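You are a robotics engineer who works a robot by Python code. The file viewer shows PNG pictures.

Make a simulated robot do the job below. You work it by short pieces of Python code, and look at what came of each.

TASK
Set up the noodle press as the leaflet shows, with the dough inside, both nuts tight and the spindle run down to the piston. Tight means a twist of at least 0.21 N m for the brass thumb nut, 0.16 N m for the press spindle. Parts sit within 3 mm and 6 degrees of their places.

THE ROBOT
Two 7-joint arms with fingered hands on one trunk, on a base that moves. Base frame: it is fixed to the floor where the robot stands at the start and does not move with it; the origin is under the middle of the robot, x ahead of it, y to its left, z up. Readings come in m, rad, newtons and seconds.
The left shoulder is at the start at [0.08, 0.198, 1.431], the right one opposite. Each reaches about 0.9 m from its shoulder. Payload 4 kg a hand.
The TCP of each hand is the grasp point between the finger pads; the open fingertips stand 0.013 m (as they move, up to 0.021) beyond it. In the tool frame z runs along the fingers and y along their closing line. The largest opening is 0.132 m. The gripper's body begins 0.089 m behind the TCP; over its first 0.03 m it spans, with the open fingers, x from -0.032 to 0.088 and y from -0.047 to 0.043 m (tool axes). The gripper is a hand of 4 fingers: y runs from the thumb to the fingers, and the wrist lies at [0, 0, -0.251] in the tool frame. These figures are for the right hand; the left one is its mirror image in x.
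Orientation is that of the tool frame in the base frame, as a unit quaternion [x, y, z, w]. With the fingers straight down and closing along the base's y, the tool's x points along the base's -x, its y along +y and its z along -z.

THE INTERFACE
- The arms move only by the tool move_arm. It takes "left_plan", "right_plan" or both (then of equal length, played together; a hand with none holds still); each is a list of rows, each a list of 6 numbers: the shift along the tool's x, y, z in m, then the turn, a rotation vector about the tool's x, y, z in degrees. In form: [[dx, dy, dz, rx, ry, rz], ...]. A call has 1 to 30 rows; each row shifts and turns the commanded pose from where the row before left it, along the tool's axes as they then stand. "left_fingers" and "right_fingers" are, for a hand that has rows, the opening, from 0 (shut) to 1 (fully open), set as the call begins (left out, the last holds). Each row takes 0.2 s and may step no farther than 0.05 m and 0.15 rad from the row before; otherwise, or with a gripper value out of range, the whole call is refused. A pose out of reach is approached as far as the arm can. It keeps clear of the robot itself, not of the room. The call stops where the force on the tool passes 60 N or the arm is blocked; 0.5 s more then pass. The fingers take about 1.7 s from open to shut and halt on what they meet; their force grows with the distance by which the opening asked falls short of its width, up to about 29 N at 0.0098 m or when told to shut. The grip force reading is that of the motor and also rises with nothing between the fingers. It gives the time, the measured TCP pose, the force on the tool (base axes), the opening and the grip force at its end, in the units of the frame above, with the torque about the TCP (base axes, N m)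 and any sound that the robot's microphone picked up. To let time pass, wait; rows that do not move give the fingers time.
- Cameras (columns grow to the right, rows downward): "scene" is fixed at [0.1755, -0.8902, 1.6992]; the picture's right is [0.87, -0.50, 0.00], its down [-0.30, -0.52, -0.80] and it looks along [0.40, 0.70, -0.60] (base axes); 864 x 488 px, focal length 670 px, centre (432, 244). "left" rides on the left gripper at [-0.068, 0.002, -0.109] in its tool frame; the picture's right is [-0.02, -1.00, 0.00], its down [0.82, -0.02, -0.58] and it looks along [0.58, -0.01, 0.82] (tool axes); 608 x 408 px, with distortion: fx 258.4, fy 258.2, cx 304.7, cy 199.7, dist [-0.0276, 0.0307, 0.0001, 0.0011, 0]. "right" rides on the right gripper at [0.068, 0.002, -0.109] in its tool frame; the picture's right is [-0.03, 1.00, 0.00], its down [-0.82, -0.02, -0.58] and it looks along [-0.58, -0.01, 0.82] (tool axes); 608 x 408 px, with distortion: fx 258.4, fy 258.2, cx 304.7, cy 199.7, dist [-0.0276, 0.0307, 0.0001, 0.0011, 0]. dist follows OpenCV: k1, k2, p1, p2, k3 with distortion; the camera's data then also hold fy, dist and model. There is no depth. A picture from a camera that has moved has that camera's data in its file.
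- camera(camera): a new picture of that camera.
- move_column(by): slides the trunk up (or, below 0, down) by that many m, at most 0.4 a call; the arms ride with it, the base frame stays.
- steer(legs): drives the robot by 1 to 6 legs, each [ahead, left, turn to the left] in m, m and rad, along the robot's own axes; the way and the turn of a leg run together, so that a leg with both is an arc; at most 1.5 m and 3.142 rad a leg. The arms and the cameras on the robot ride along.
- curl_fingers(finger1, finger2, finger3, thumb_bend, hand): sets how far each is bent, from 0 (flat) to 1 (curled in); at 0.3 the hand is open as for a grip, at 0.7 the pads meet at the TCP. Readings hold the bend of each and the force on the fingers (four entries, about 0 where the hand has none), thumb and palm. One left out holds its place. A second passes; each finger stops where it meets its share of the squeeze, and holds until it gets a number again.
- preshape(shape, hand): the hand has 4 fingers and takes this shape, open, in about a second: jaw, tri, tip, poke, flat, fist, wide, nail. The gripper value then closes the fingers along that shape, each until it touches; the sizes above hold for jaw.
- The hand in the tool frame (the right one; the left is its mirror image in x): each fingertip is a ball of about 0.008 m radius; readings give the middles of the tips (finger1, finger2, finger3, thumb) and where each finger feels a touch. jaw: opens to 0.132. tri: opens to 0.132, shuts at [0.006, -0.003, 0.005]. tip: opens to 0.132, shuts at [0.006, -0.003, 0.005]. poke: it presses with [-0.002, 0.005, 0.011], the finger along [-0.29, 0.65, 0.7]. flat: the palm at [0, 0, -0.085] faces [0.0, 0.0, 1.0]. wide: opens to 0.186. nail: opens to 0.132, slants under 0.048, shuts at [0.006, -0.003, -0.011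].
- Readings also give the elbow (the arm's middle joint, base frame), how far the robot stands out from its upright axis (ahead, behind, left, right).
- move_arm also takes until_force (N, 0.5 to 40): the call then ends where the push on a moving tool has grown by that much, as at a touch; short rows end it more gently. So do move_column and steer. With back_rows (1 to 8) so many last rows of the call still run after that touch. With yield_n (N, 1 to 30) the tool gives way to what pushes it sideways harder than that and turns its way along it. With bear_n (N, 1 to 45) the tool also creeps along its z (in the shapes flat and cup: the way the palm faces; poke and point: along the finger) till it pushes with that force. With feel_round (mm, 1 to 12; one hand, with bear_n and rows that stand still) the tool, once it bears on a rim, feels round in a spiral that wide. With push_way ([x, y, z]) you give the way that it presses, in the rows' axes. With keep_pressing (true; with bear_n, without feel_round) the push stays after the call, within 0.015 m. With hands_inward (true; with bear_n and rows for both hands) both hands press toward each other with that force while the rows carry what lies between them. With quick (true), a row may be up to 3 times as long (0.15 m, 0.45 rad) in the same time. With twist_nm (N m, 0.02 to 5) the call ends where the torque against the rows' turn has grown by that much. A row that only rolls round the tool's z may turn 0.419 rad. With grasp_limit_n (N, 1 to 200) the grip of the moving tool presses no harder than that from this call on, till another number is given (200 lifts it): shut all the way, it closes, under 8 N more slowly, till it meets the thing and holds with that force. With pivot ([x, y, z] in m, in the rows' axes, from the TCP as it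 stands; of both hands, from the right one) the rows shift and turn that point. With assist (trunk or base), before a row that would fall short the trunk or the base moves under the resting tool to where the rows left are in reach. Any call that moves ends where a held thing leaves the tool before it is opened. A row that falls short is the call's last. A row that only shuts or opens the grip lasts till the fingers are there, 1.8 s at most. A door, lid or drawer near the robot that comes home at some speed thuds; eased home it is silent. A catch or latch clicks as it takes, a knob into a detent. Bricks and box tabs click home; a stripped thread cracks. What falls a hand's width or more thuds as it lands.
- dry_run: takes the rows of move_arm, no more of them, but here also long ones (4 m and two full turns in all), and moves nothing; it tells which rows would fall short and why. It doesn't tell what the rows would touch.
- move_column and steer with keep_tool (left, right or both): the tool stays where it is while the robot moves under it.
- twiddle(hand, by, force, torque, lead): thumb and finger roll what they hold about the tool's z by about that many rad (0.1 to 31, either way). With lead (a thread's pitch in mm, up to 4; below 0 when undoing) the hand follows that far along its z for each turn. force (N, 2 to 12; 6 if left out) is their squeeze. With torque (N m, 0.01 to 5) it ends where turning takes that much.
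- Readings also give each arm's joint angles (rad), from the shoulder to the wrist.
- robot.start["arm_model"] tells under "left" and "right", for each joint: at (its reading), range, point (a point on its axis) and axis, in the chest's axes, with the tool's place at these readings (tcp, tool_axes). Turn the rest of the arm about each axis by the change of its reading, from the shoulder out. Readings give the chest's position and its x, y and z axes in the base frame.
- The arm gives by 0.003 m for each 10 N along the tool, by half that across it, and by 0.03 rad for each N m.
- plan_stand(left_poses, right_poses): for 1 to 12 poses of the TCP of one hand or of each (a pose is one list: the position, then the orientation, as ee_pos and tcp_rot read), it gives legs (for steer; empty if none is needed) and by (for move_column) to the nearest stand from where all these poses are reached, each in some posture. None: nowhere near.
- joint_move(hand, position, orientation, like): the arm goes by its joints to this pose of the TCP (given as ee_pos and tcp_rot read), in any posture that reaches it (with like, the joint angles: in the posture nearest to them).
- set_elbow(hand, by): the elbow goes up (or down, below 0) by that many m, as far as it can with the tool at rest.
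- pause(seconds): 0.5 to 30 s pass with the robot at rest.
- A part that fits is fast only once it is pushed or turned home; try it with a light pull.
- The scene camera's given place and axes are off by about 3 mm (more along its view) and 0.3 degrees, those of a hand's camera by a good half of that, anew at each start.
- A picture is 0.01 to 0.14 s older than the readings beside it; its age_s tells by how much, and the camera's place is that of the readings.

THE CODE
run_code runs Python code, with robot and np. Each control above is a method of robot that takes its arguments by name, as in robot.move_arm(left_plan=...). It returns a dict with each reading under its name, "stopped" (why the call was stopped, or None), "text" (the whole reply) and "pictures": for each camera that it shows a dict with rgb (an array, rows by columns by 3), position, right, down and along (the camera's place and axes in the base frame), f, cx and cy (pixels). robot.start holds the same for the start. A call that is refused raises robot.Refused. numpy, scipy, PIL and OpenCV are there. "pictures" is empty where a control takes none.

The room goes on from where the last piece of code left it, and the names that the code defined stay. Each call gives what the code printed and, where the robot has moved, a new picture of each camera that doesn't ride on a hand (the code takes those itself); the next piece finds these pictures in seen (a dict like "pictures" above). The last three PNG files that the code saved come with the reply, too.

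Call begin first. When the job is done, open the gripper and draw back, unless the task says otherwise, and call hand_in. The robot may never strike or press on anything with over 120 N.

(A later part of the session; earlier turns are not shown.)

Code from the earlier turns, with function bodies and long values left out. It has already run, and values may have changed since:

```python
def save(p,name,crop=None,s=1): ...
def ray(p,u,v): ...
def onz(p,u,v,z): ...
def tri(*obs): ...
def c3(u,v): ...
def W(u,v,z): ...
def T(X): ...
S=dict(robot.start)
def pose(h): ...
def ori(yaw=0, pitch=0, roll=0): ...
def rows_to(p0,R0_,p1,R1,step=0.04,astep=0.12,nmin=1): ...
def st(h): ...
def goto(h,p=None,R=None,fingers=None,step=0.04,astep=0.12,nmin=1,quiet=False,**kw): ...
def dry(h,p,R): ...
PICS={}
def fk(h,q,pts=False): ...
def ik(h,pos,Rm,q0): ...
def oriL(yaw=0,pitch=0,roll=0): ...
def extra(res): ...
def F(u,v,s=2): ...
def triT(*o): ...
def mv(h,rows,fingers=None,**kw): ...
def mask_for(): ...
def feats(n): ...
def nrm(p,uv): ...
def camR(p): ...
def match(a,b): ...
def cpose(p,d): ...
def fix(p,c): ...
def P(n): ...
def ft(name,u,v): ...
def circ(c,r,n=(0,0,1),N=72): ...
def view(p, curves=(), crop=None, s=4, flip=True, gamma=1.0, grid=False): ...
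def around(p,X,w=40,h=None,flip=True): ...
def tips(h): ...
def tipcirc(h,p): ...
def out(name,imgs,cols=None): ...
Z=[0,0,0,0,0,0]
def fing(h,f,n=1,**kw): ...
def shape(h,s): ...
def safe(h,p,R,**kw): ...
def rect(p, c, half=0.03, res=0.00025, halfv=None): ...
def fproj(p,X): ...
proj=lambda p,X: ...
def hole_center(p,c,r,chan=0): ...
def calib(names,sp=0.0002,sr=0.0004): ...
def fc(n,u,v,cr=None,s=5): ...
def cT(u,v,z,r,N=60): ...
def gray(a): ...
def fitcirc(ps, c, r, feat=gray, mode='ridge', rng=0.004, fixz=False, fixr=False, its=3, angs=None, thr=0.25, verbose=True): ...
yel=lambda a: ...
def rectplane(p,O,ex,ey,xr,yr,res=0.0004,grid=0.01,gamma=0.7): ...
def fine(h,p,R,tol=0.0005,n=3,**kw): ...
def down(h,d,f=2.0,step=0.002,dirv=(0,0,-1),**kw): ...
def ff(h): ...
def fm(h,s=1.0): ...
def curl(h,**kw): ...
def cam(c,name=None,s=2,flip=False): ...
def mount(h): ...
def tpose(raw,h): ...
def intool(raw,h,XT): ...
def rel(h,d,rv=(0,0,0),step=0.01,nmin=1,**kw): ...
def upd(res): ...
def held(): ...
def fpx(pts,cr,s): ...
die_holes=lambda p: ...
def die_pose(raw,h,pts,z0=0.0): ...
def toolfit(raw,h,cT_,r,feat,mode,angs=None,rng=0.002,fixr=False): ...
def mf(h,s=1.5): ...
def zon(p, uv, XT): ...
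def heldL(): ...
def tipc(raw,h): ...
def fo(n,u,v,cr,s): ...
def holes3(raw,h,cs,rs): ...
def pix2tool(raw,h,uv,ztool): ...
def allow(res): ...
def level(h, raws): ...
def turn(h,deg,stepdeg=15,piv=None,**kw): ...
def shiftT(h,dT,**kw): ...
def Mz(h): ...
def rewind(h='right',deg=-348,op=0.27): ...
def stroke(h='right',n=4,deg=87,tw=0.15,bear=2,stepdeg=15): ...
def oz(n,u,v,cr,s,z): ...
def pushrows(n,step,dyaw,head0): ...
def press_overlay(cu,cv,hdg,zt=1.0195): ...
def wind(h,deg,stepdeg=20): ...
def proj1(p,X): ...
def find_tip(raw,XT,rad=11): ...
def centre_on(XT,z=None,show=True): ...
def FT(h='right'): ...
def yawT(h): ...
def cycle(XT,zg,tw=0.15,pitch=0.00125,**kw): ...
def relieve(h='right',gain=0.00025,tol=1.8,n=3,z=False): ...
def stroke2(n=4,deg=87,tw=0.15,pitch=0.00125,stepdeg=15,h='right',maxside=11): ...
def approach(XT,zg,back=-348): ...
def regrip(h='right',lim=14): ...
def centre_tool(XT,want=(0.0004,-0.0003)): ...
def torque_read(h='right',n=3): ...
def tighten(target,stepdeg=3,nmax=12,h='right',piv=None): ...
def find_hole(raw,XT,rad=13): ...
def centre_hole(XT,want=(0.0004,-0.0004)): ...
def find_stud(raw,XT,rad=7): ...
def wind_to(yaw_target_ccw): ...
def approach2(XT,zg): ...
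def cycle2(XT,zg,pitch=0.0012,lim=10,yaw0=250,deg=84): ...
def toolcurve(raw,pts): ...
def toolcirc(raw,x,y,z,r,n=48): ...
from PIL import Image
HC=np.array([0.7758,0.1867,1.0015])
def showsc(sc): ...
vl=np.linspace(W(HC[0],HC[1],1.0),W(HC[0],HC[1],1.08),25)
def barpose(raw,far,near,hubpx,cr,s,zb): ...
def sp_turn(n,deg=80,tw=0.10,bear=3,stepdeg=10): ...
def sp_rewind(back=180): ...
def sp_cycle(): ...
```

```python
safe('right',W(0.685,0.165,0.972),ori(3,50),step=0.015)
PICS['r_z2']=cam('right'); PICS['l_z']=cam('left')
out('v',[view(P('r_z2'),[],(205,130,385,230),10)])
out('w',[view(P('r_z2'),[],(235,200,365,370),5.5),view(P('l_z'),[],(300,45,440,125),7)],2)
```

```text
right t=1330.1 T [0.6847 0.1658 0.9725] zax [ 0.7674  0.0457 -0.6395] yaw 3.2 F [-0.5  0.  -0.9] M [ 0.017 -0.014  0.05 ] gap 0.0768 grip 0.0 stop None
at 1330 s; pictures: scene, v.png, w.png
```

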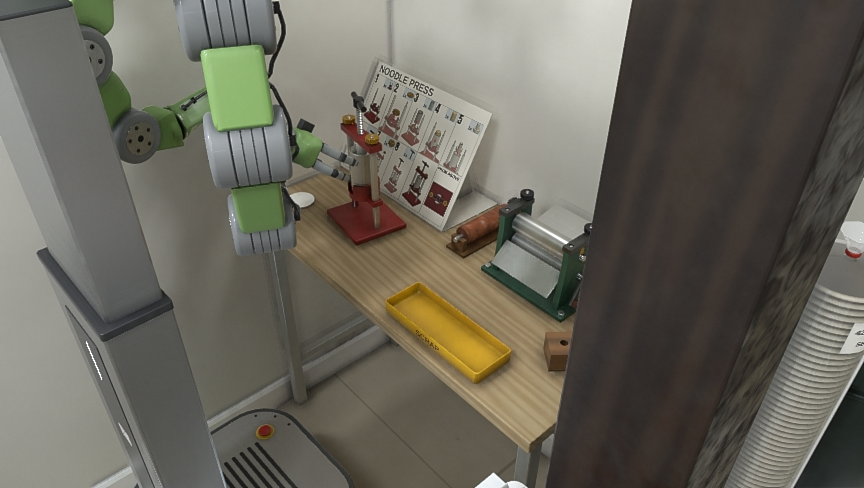

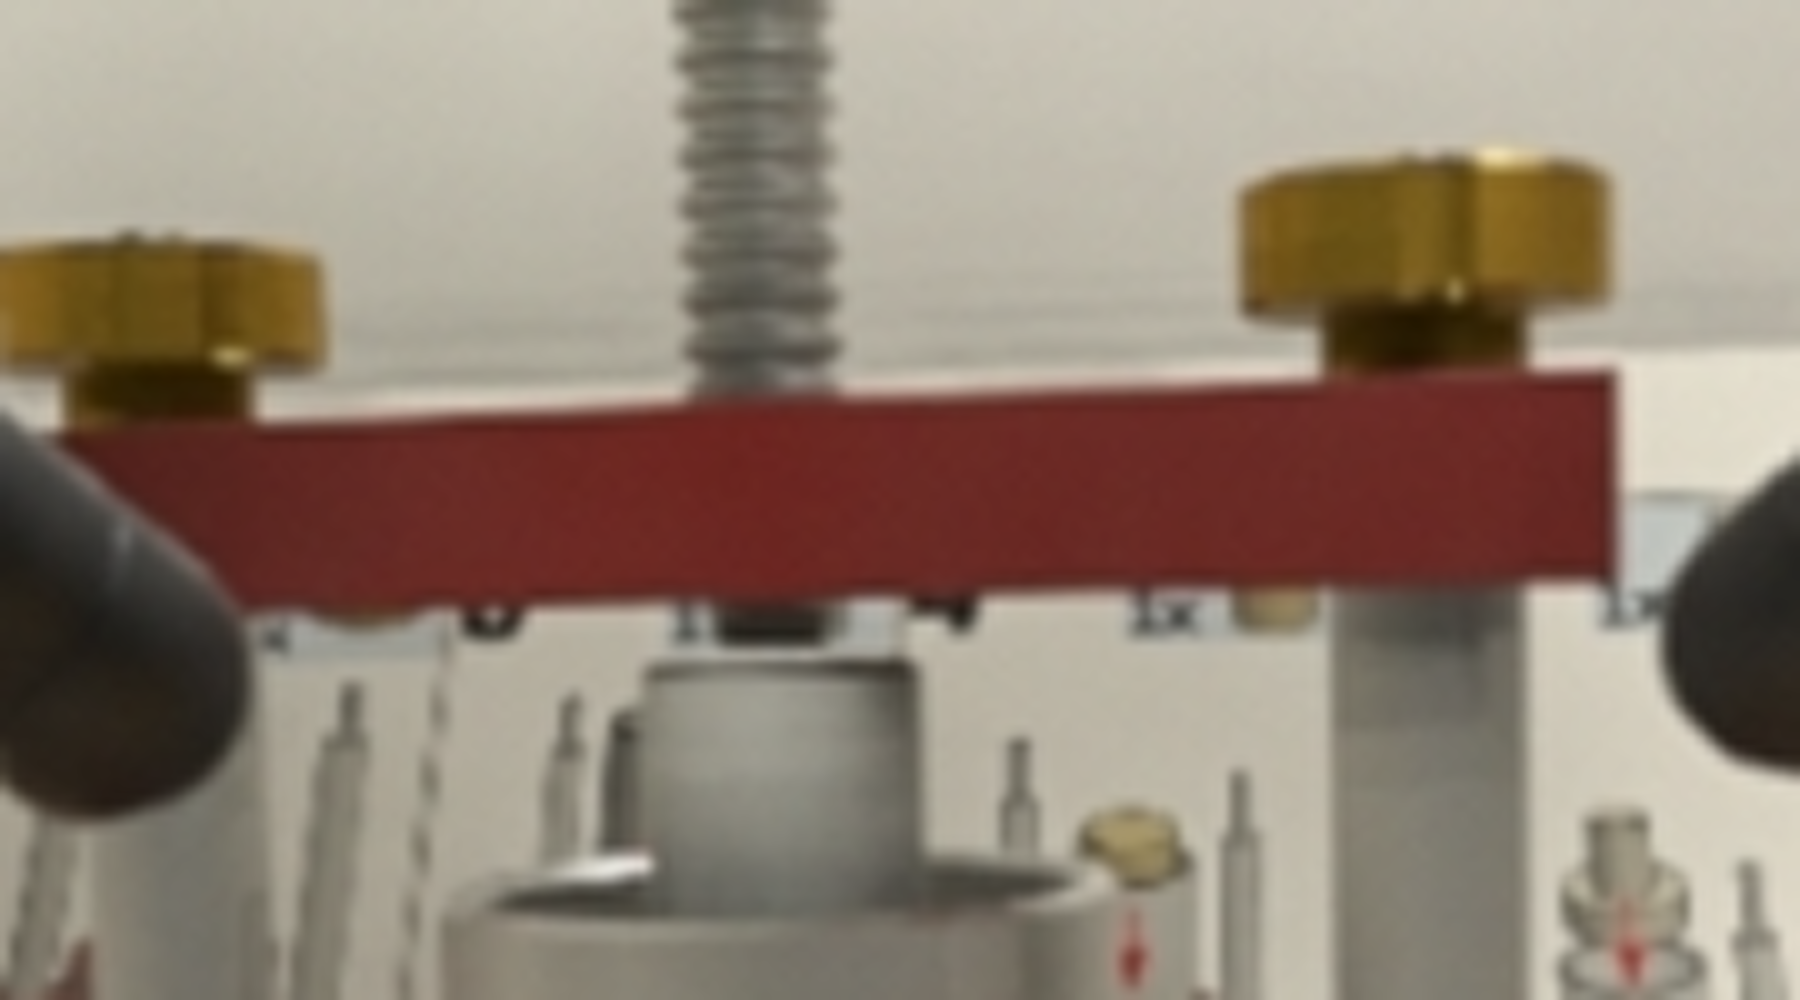

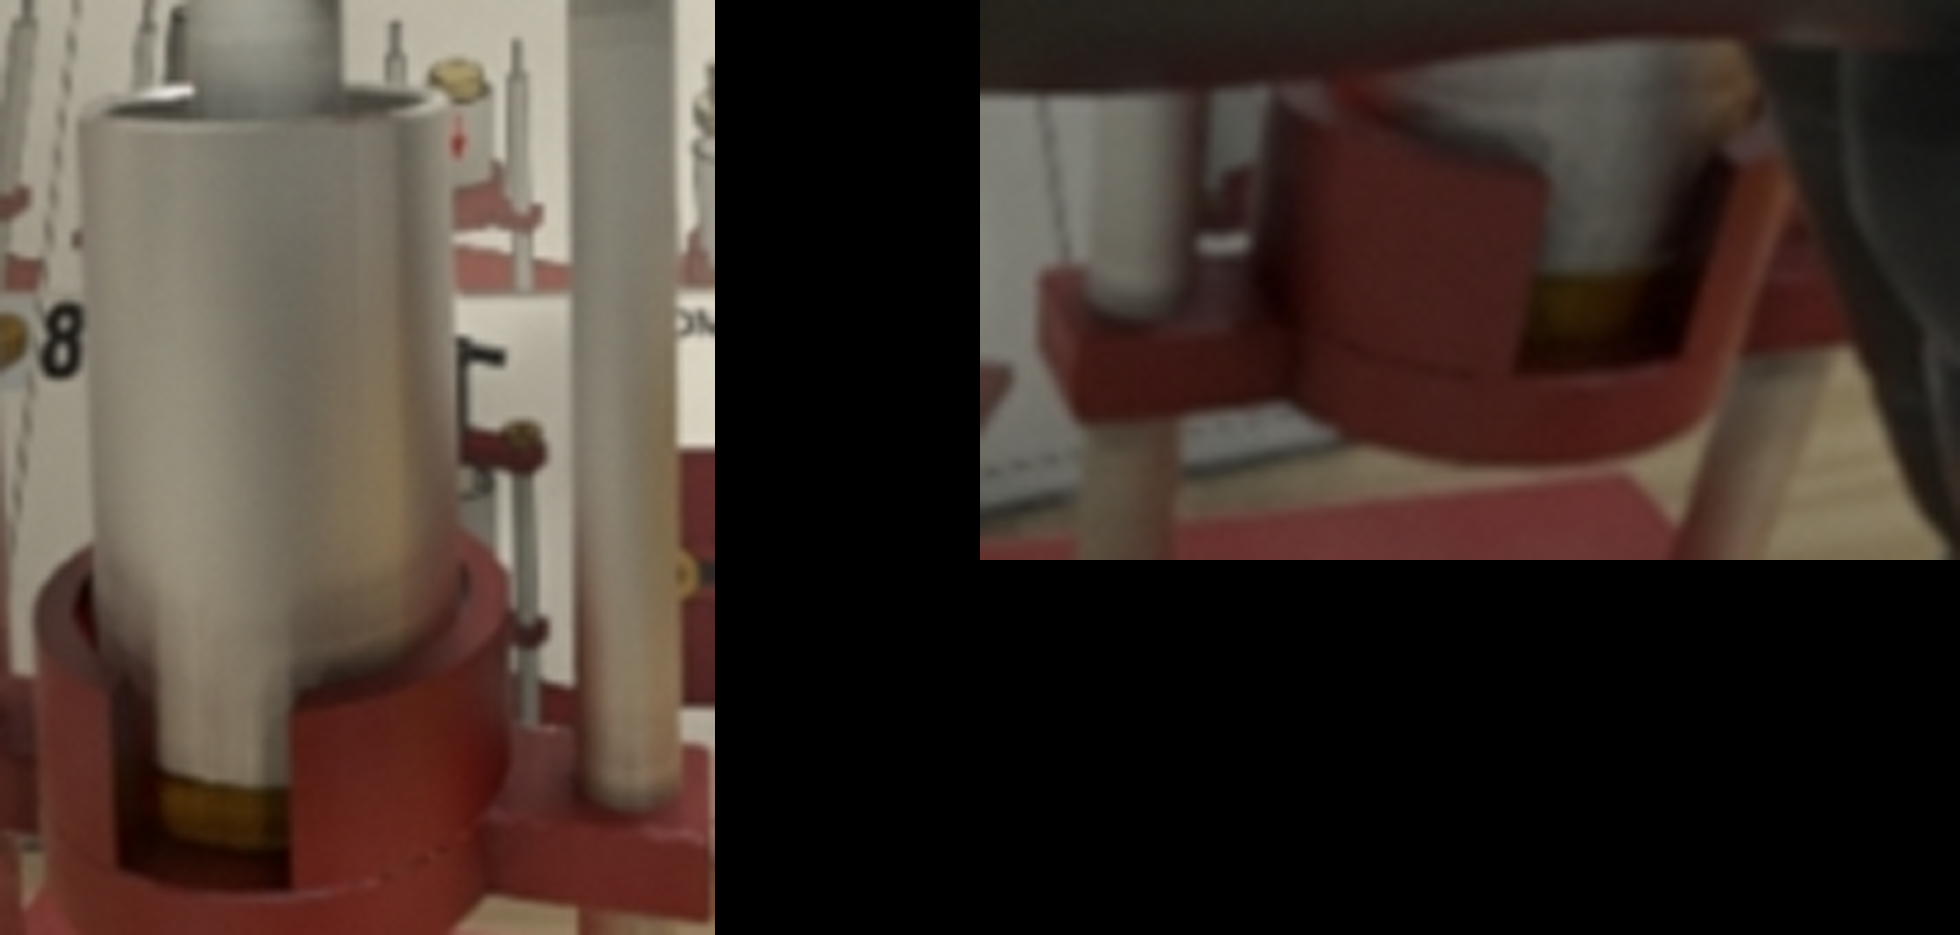

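```python
ims=[]
for z in (0.961,0.995):
    safe('right',W(0.70,0.168,z),ori(3,50),step=0.012)
    raw=cam('right'); PICS['r_g%d'%len(ims)]=raw
    p=fix(raw,'r'); uv=np.ravel(proj(p,np.array([W(HC[0],HC[1],0.981)])))
    fu,fv=607-uv[0],407-uv[1]
    print('cam',np.round(T(np.array(p['position'])),4))
    ims.append(view(p,[],(int(fu-28),int(fv-22),int(fu+28),int(fv+22)),17))
out('v',ims,2)
```

```text
right t=1331.0 T [0.6989 0.1686 0.9593] zax [ 0.766   0.0397 -0.6416] yaw 2.8 F [-0.2  1.  -0.9] M [ 0.019 -0.005 -0.05 ] gap 0.0768 grip 0.0 stop None
cam [0.5714 0.1623 0.9742]
right t=1332.5 T [0.7016 0.1677 0.9951] zax [ 0.7628  0.0354 -0.6457] yaw 3.1 F [-0.7 -0.3 -0.3] M [ 0.008 -0.053 -0.02 ] gap 0.0768 grip 0.1 stop None
cam [0.5746 0.1628 1.0112]
at 1333 s; pictures: scene, v.png
```

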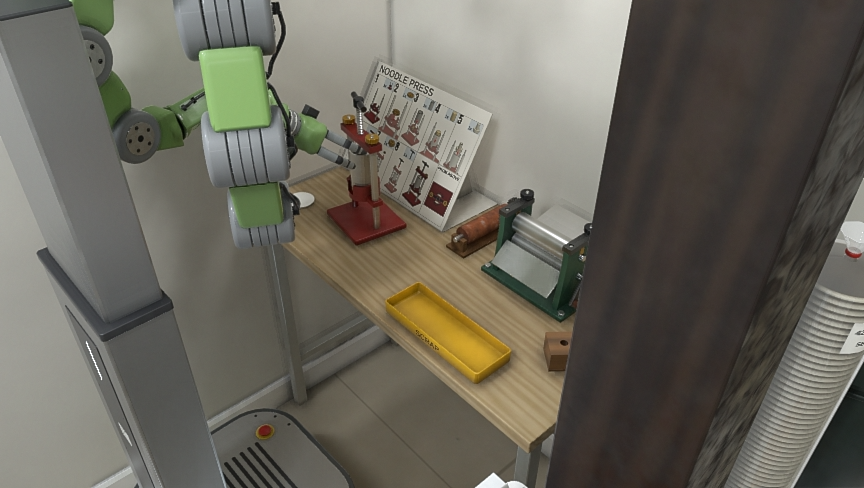

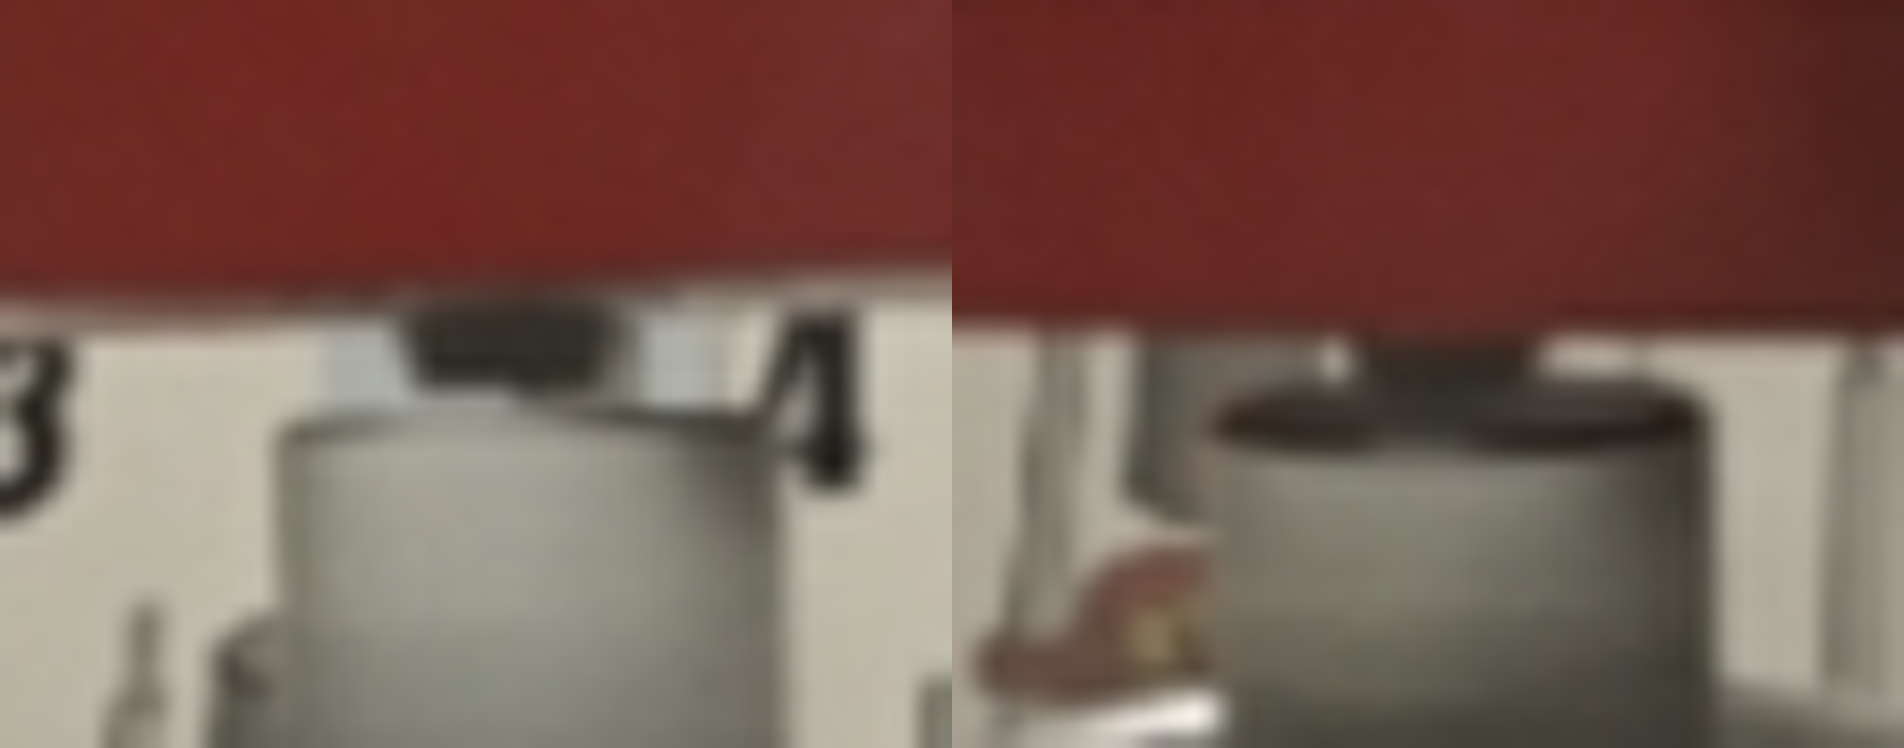

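```python
safe('right',W(0.66,0.08,0.99),ori(3,35),step=0.025)
safe('right',W(0.66,-0.03,0.98),ori(10,10),step=0.025,fingers=1.0)
print(S['stands out'],S['robot x, y, heading'])
r=upd(robot.steer(legs=[[-0.14,0,0]])); print(r['stopped'],S['robot x, y, heading'])
mv('left',[Z]*3,0.9)
st('left'); st('right')
upd(robot.pause(seconds=3))
PICS['r_end']=cam('right','re',flip=True)
sc=cam('scene')
a=Image.fromarray(robot.start['pictures']['scene']['rgb'][40:400,230:620]).resize((936,864),Image.BICUBIC)
b=Image.fromarray(sc['rgb'][40:400,230:620]).resize((936,864),Image.BICUBIC)
im=Image.new('RGB',(1872,864)); im.paste(a,(0,0)); im.paste(b,(936,0)); im.save('cmp.png')
```

```text
right t=1333.9 T [0.661  0.0802 0.9918] zax [ 0.5741  0.0386 -0.8179] yaw 3.1 F [ 0.1 -0.  -0.1] M [ 0.017 -0.014 -0.02 ] gap 0.0768 grip 0.1 stop None
right t=1335.3 T [ 0.6591 -0.0307  0.9786] zax [ 0.1684  0.0304 -0.9852] yaw 9.8 F [ 0.5  0.4 -0.3] M [-0.024 -0.015 -0.02 ] gap 0.1315 grip 0.0 stop None
[0.429, 0.275, 0.34, 0.297] [0.2438, 0.1367, 0.237]
None [0.1074, 0.1068, 0.235]
left t=1339.3 T [0.4782 0.338  0.877 ] zax [ 0.0785 -0.0358 -0.9963] yaw 155.1 F [-0.3  0.1  0.9] M [ 0.029 -0.007  0.01 ] gap 0.1193 grip 0.0 stop None
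right t=1339.3 T [ 0.5178 -0.0295  0.978 ] zax [ 0.1684  0.0263 -0.9854] yaw 9.7 F [-0.4  0.2  0.9] M [-0.029  0.007  0.02 ] gap 0.1315 grip 0.0 stop None
at 1342 s; pictures: scene, re.png, cmp.png
```

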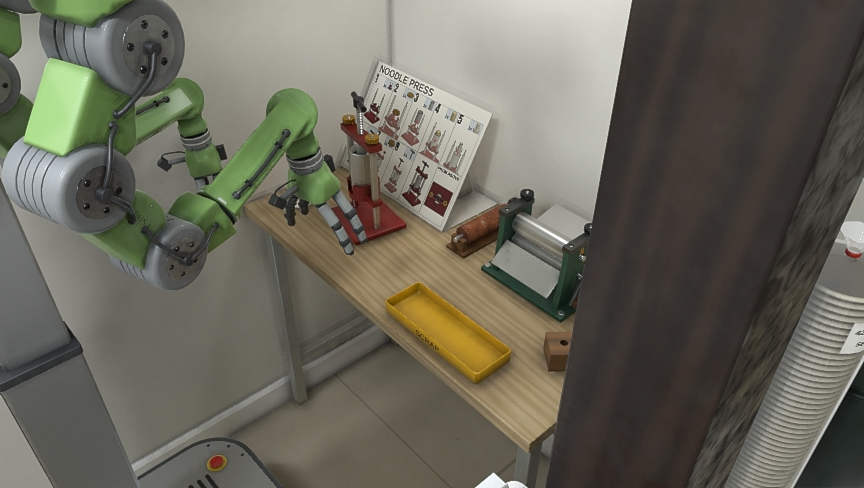

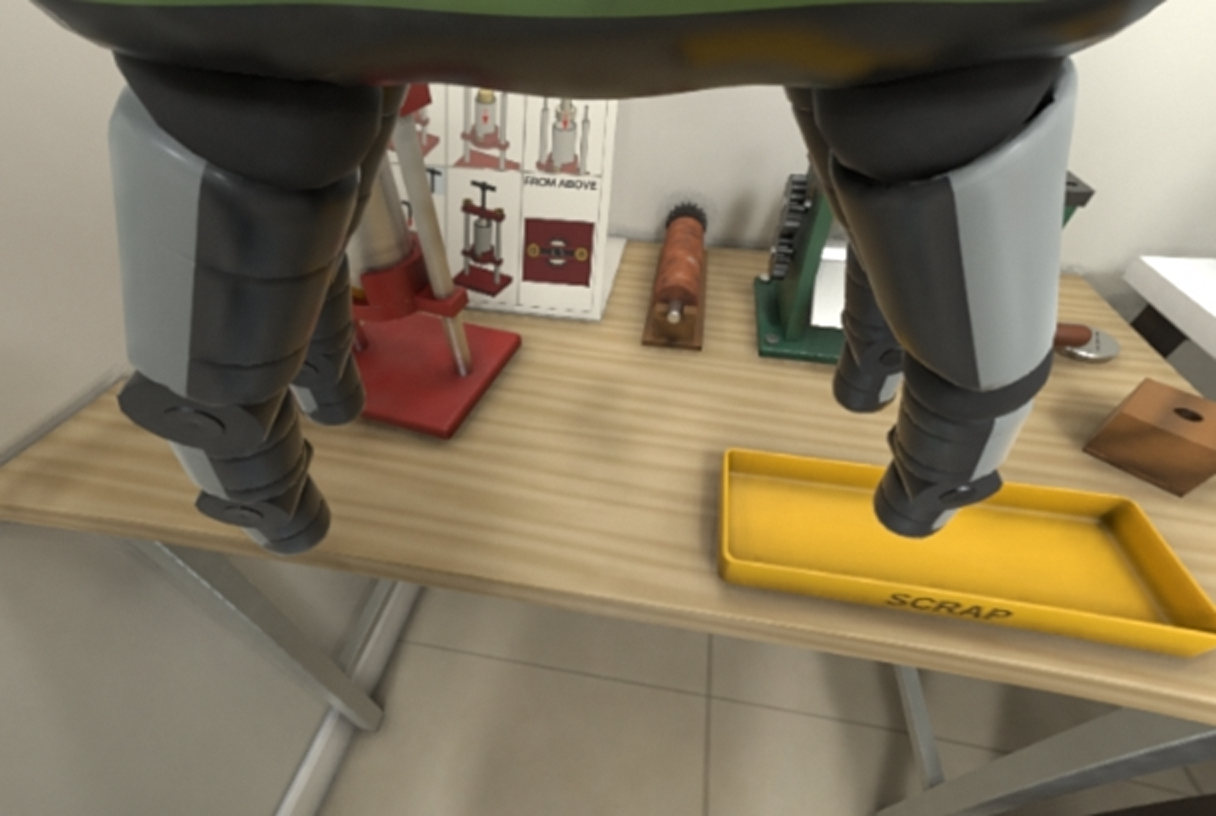

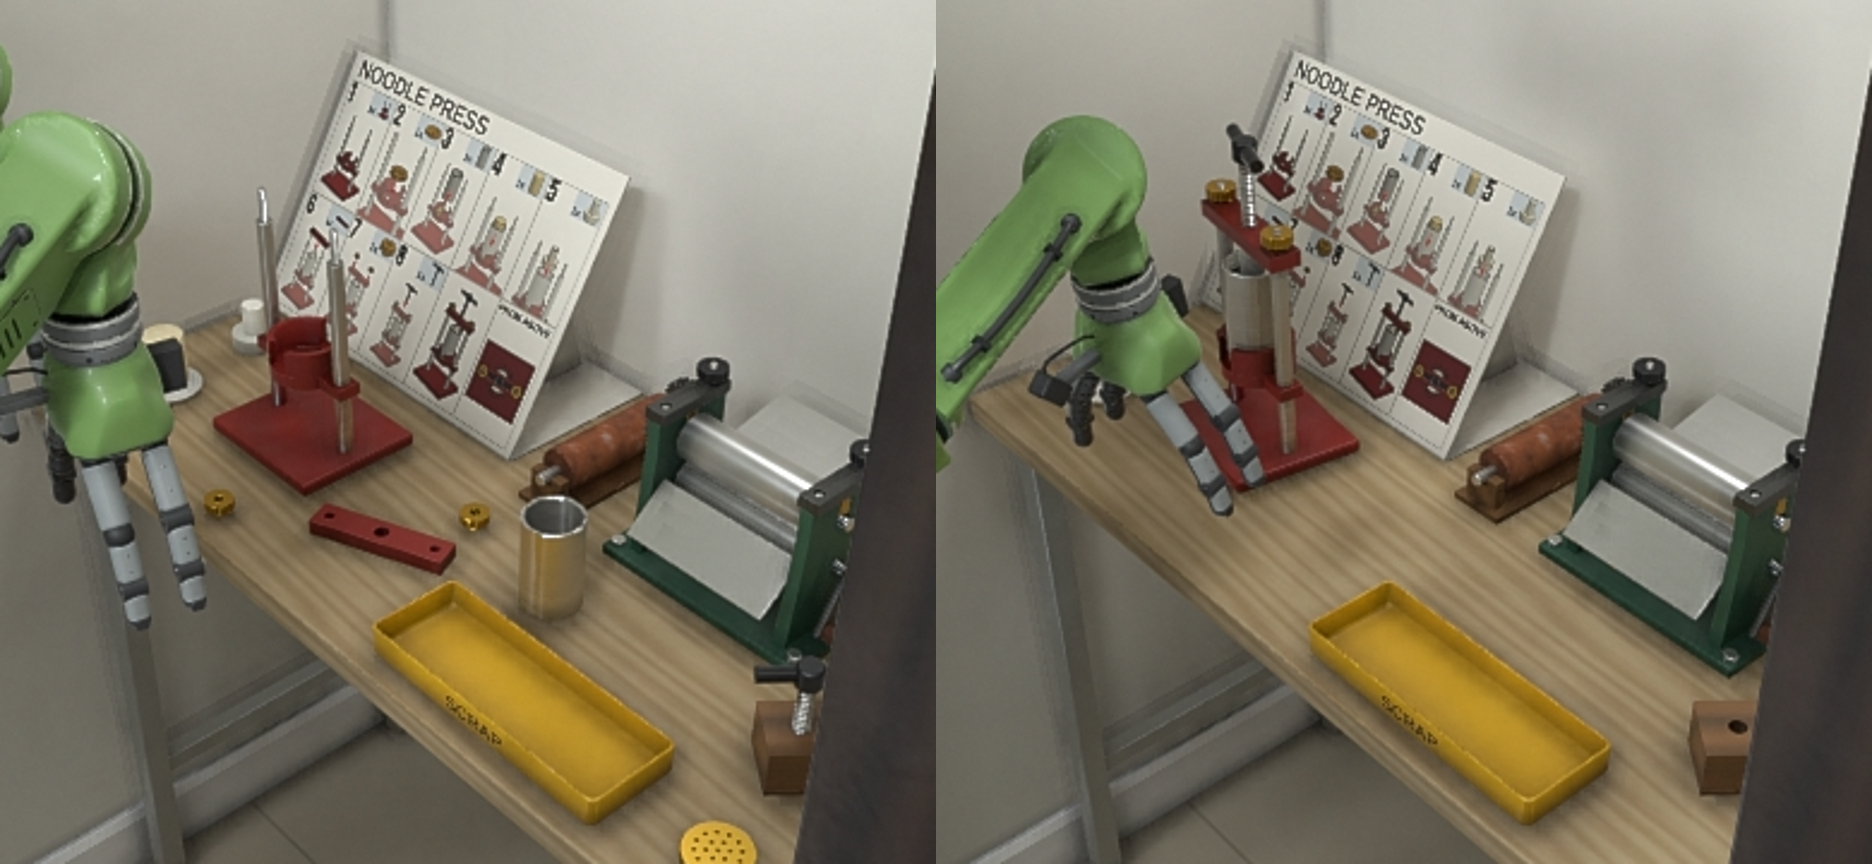

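Request:
hand_in()

```text
Handed in.
```

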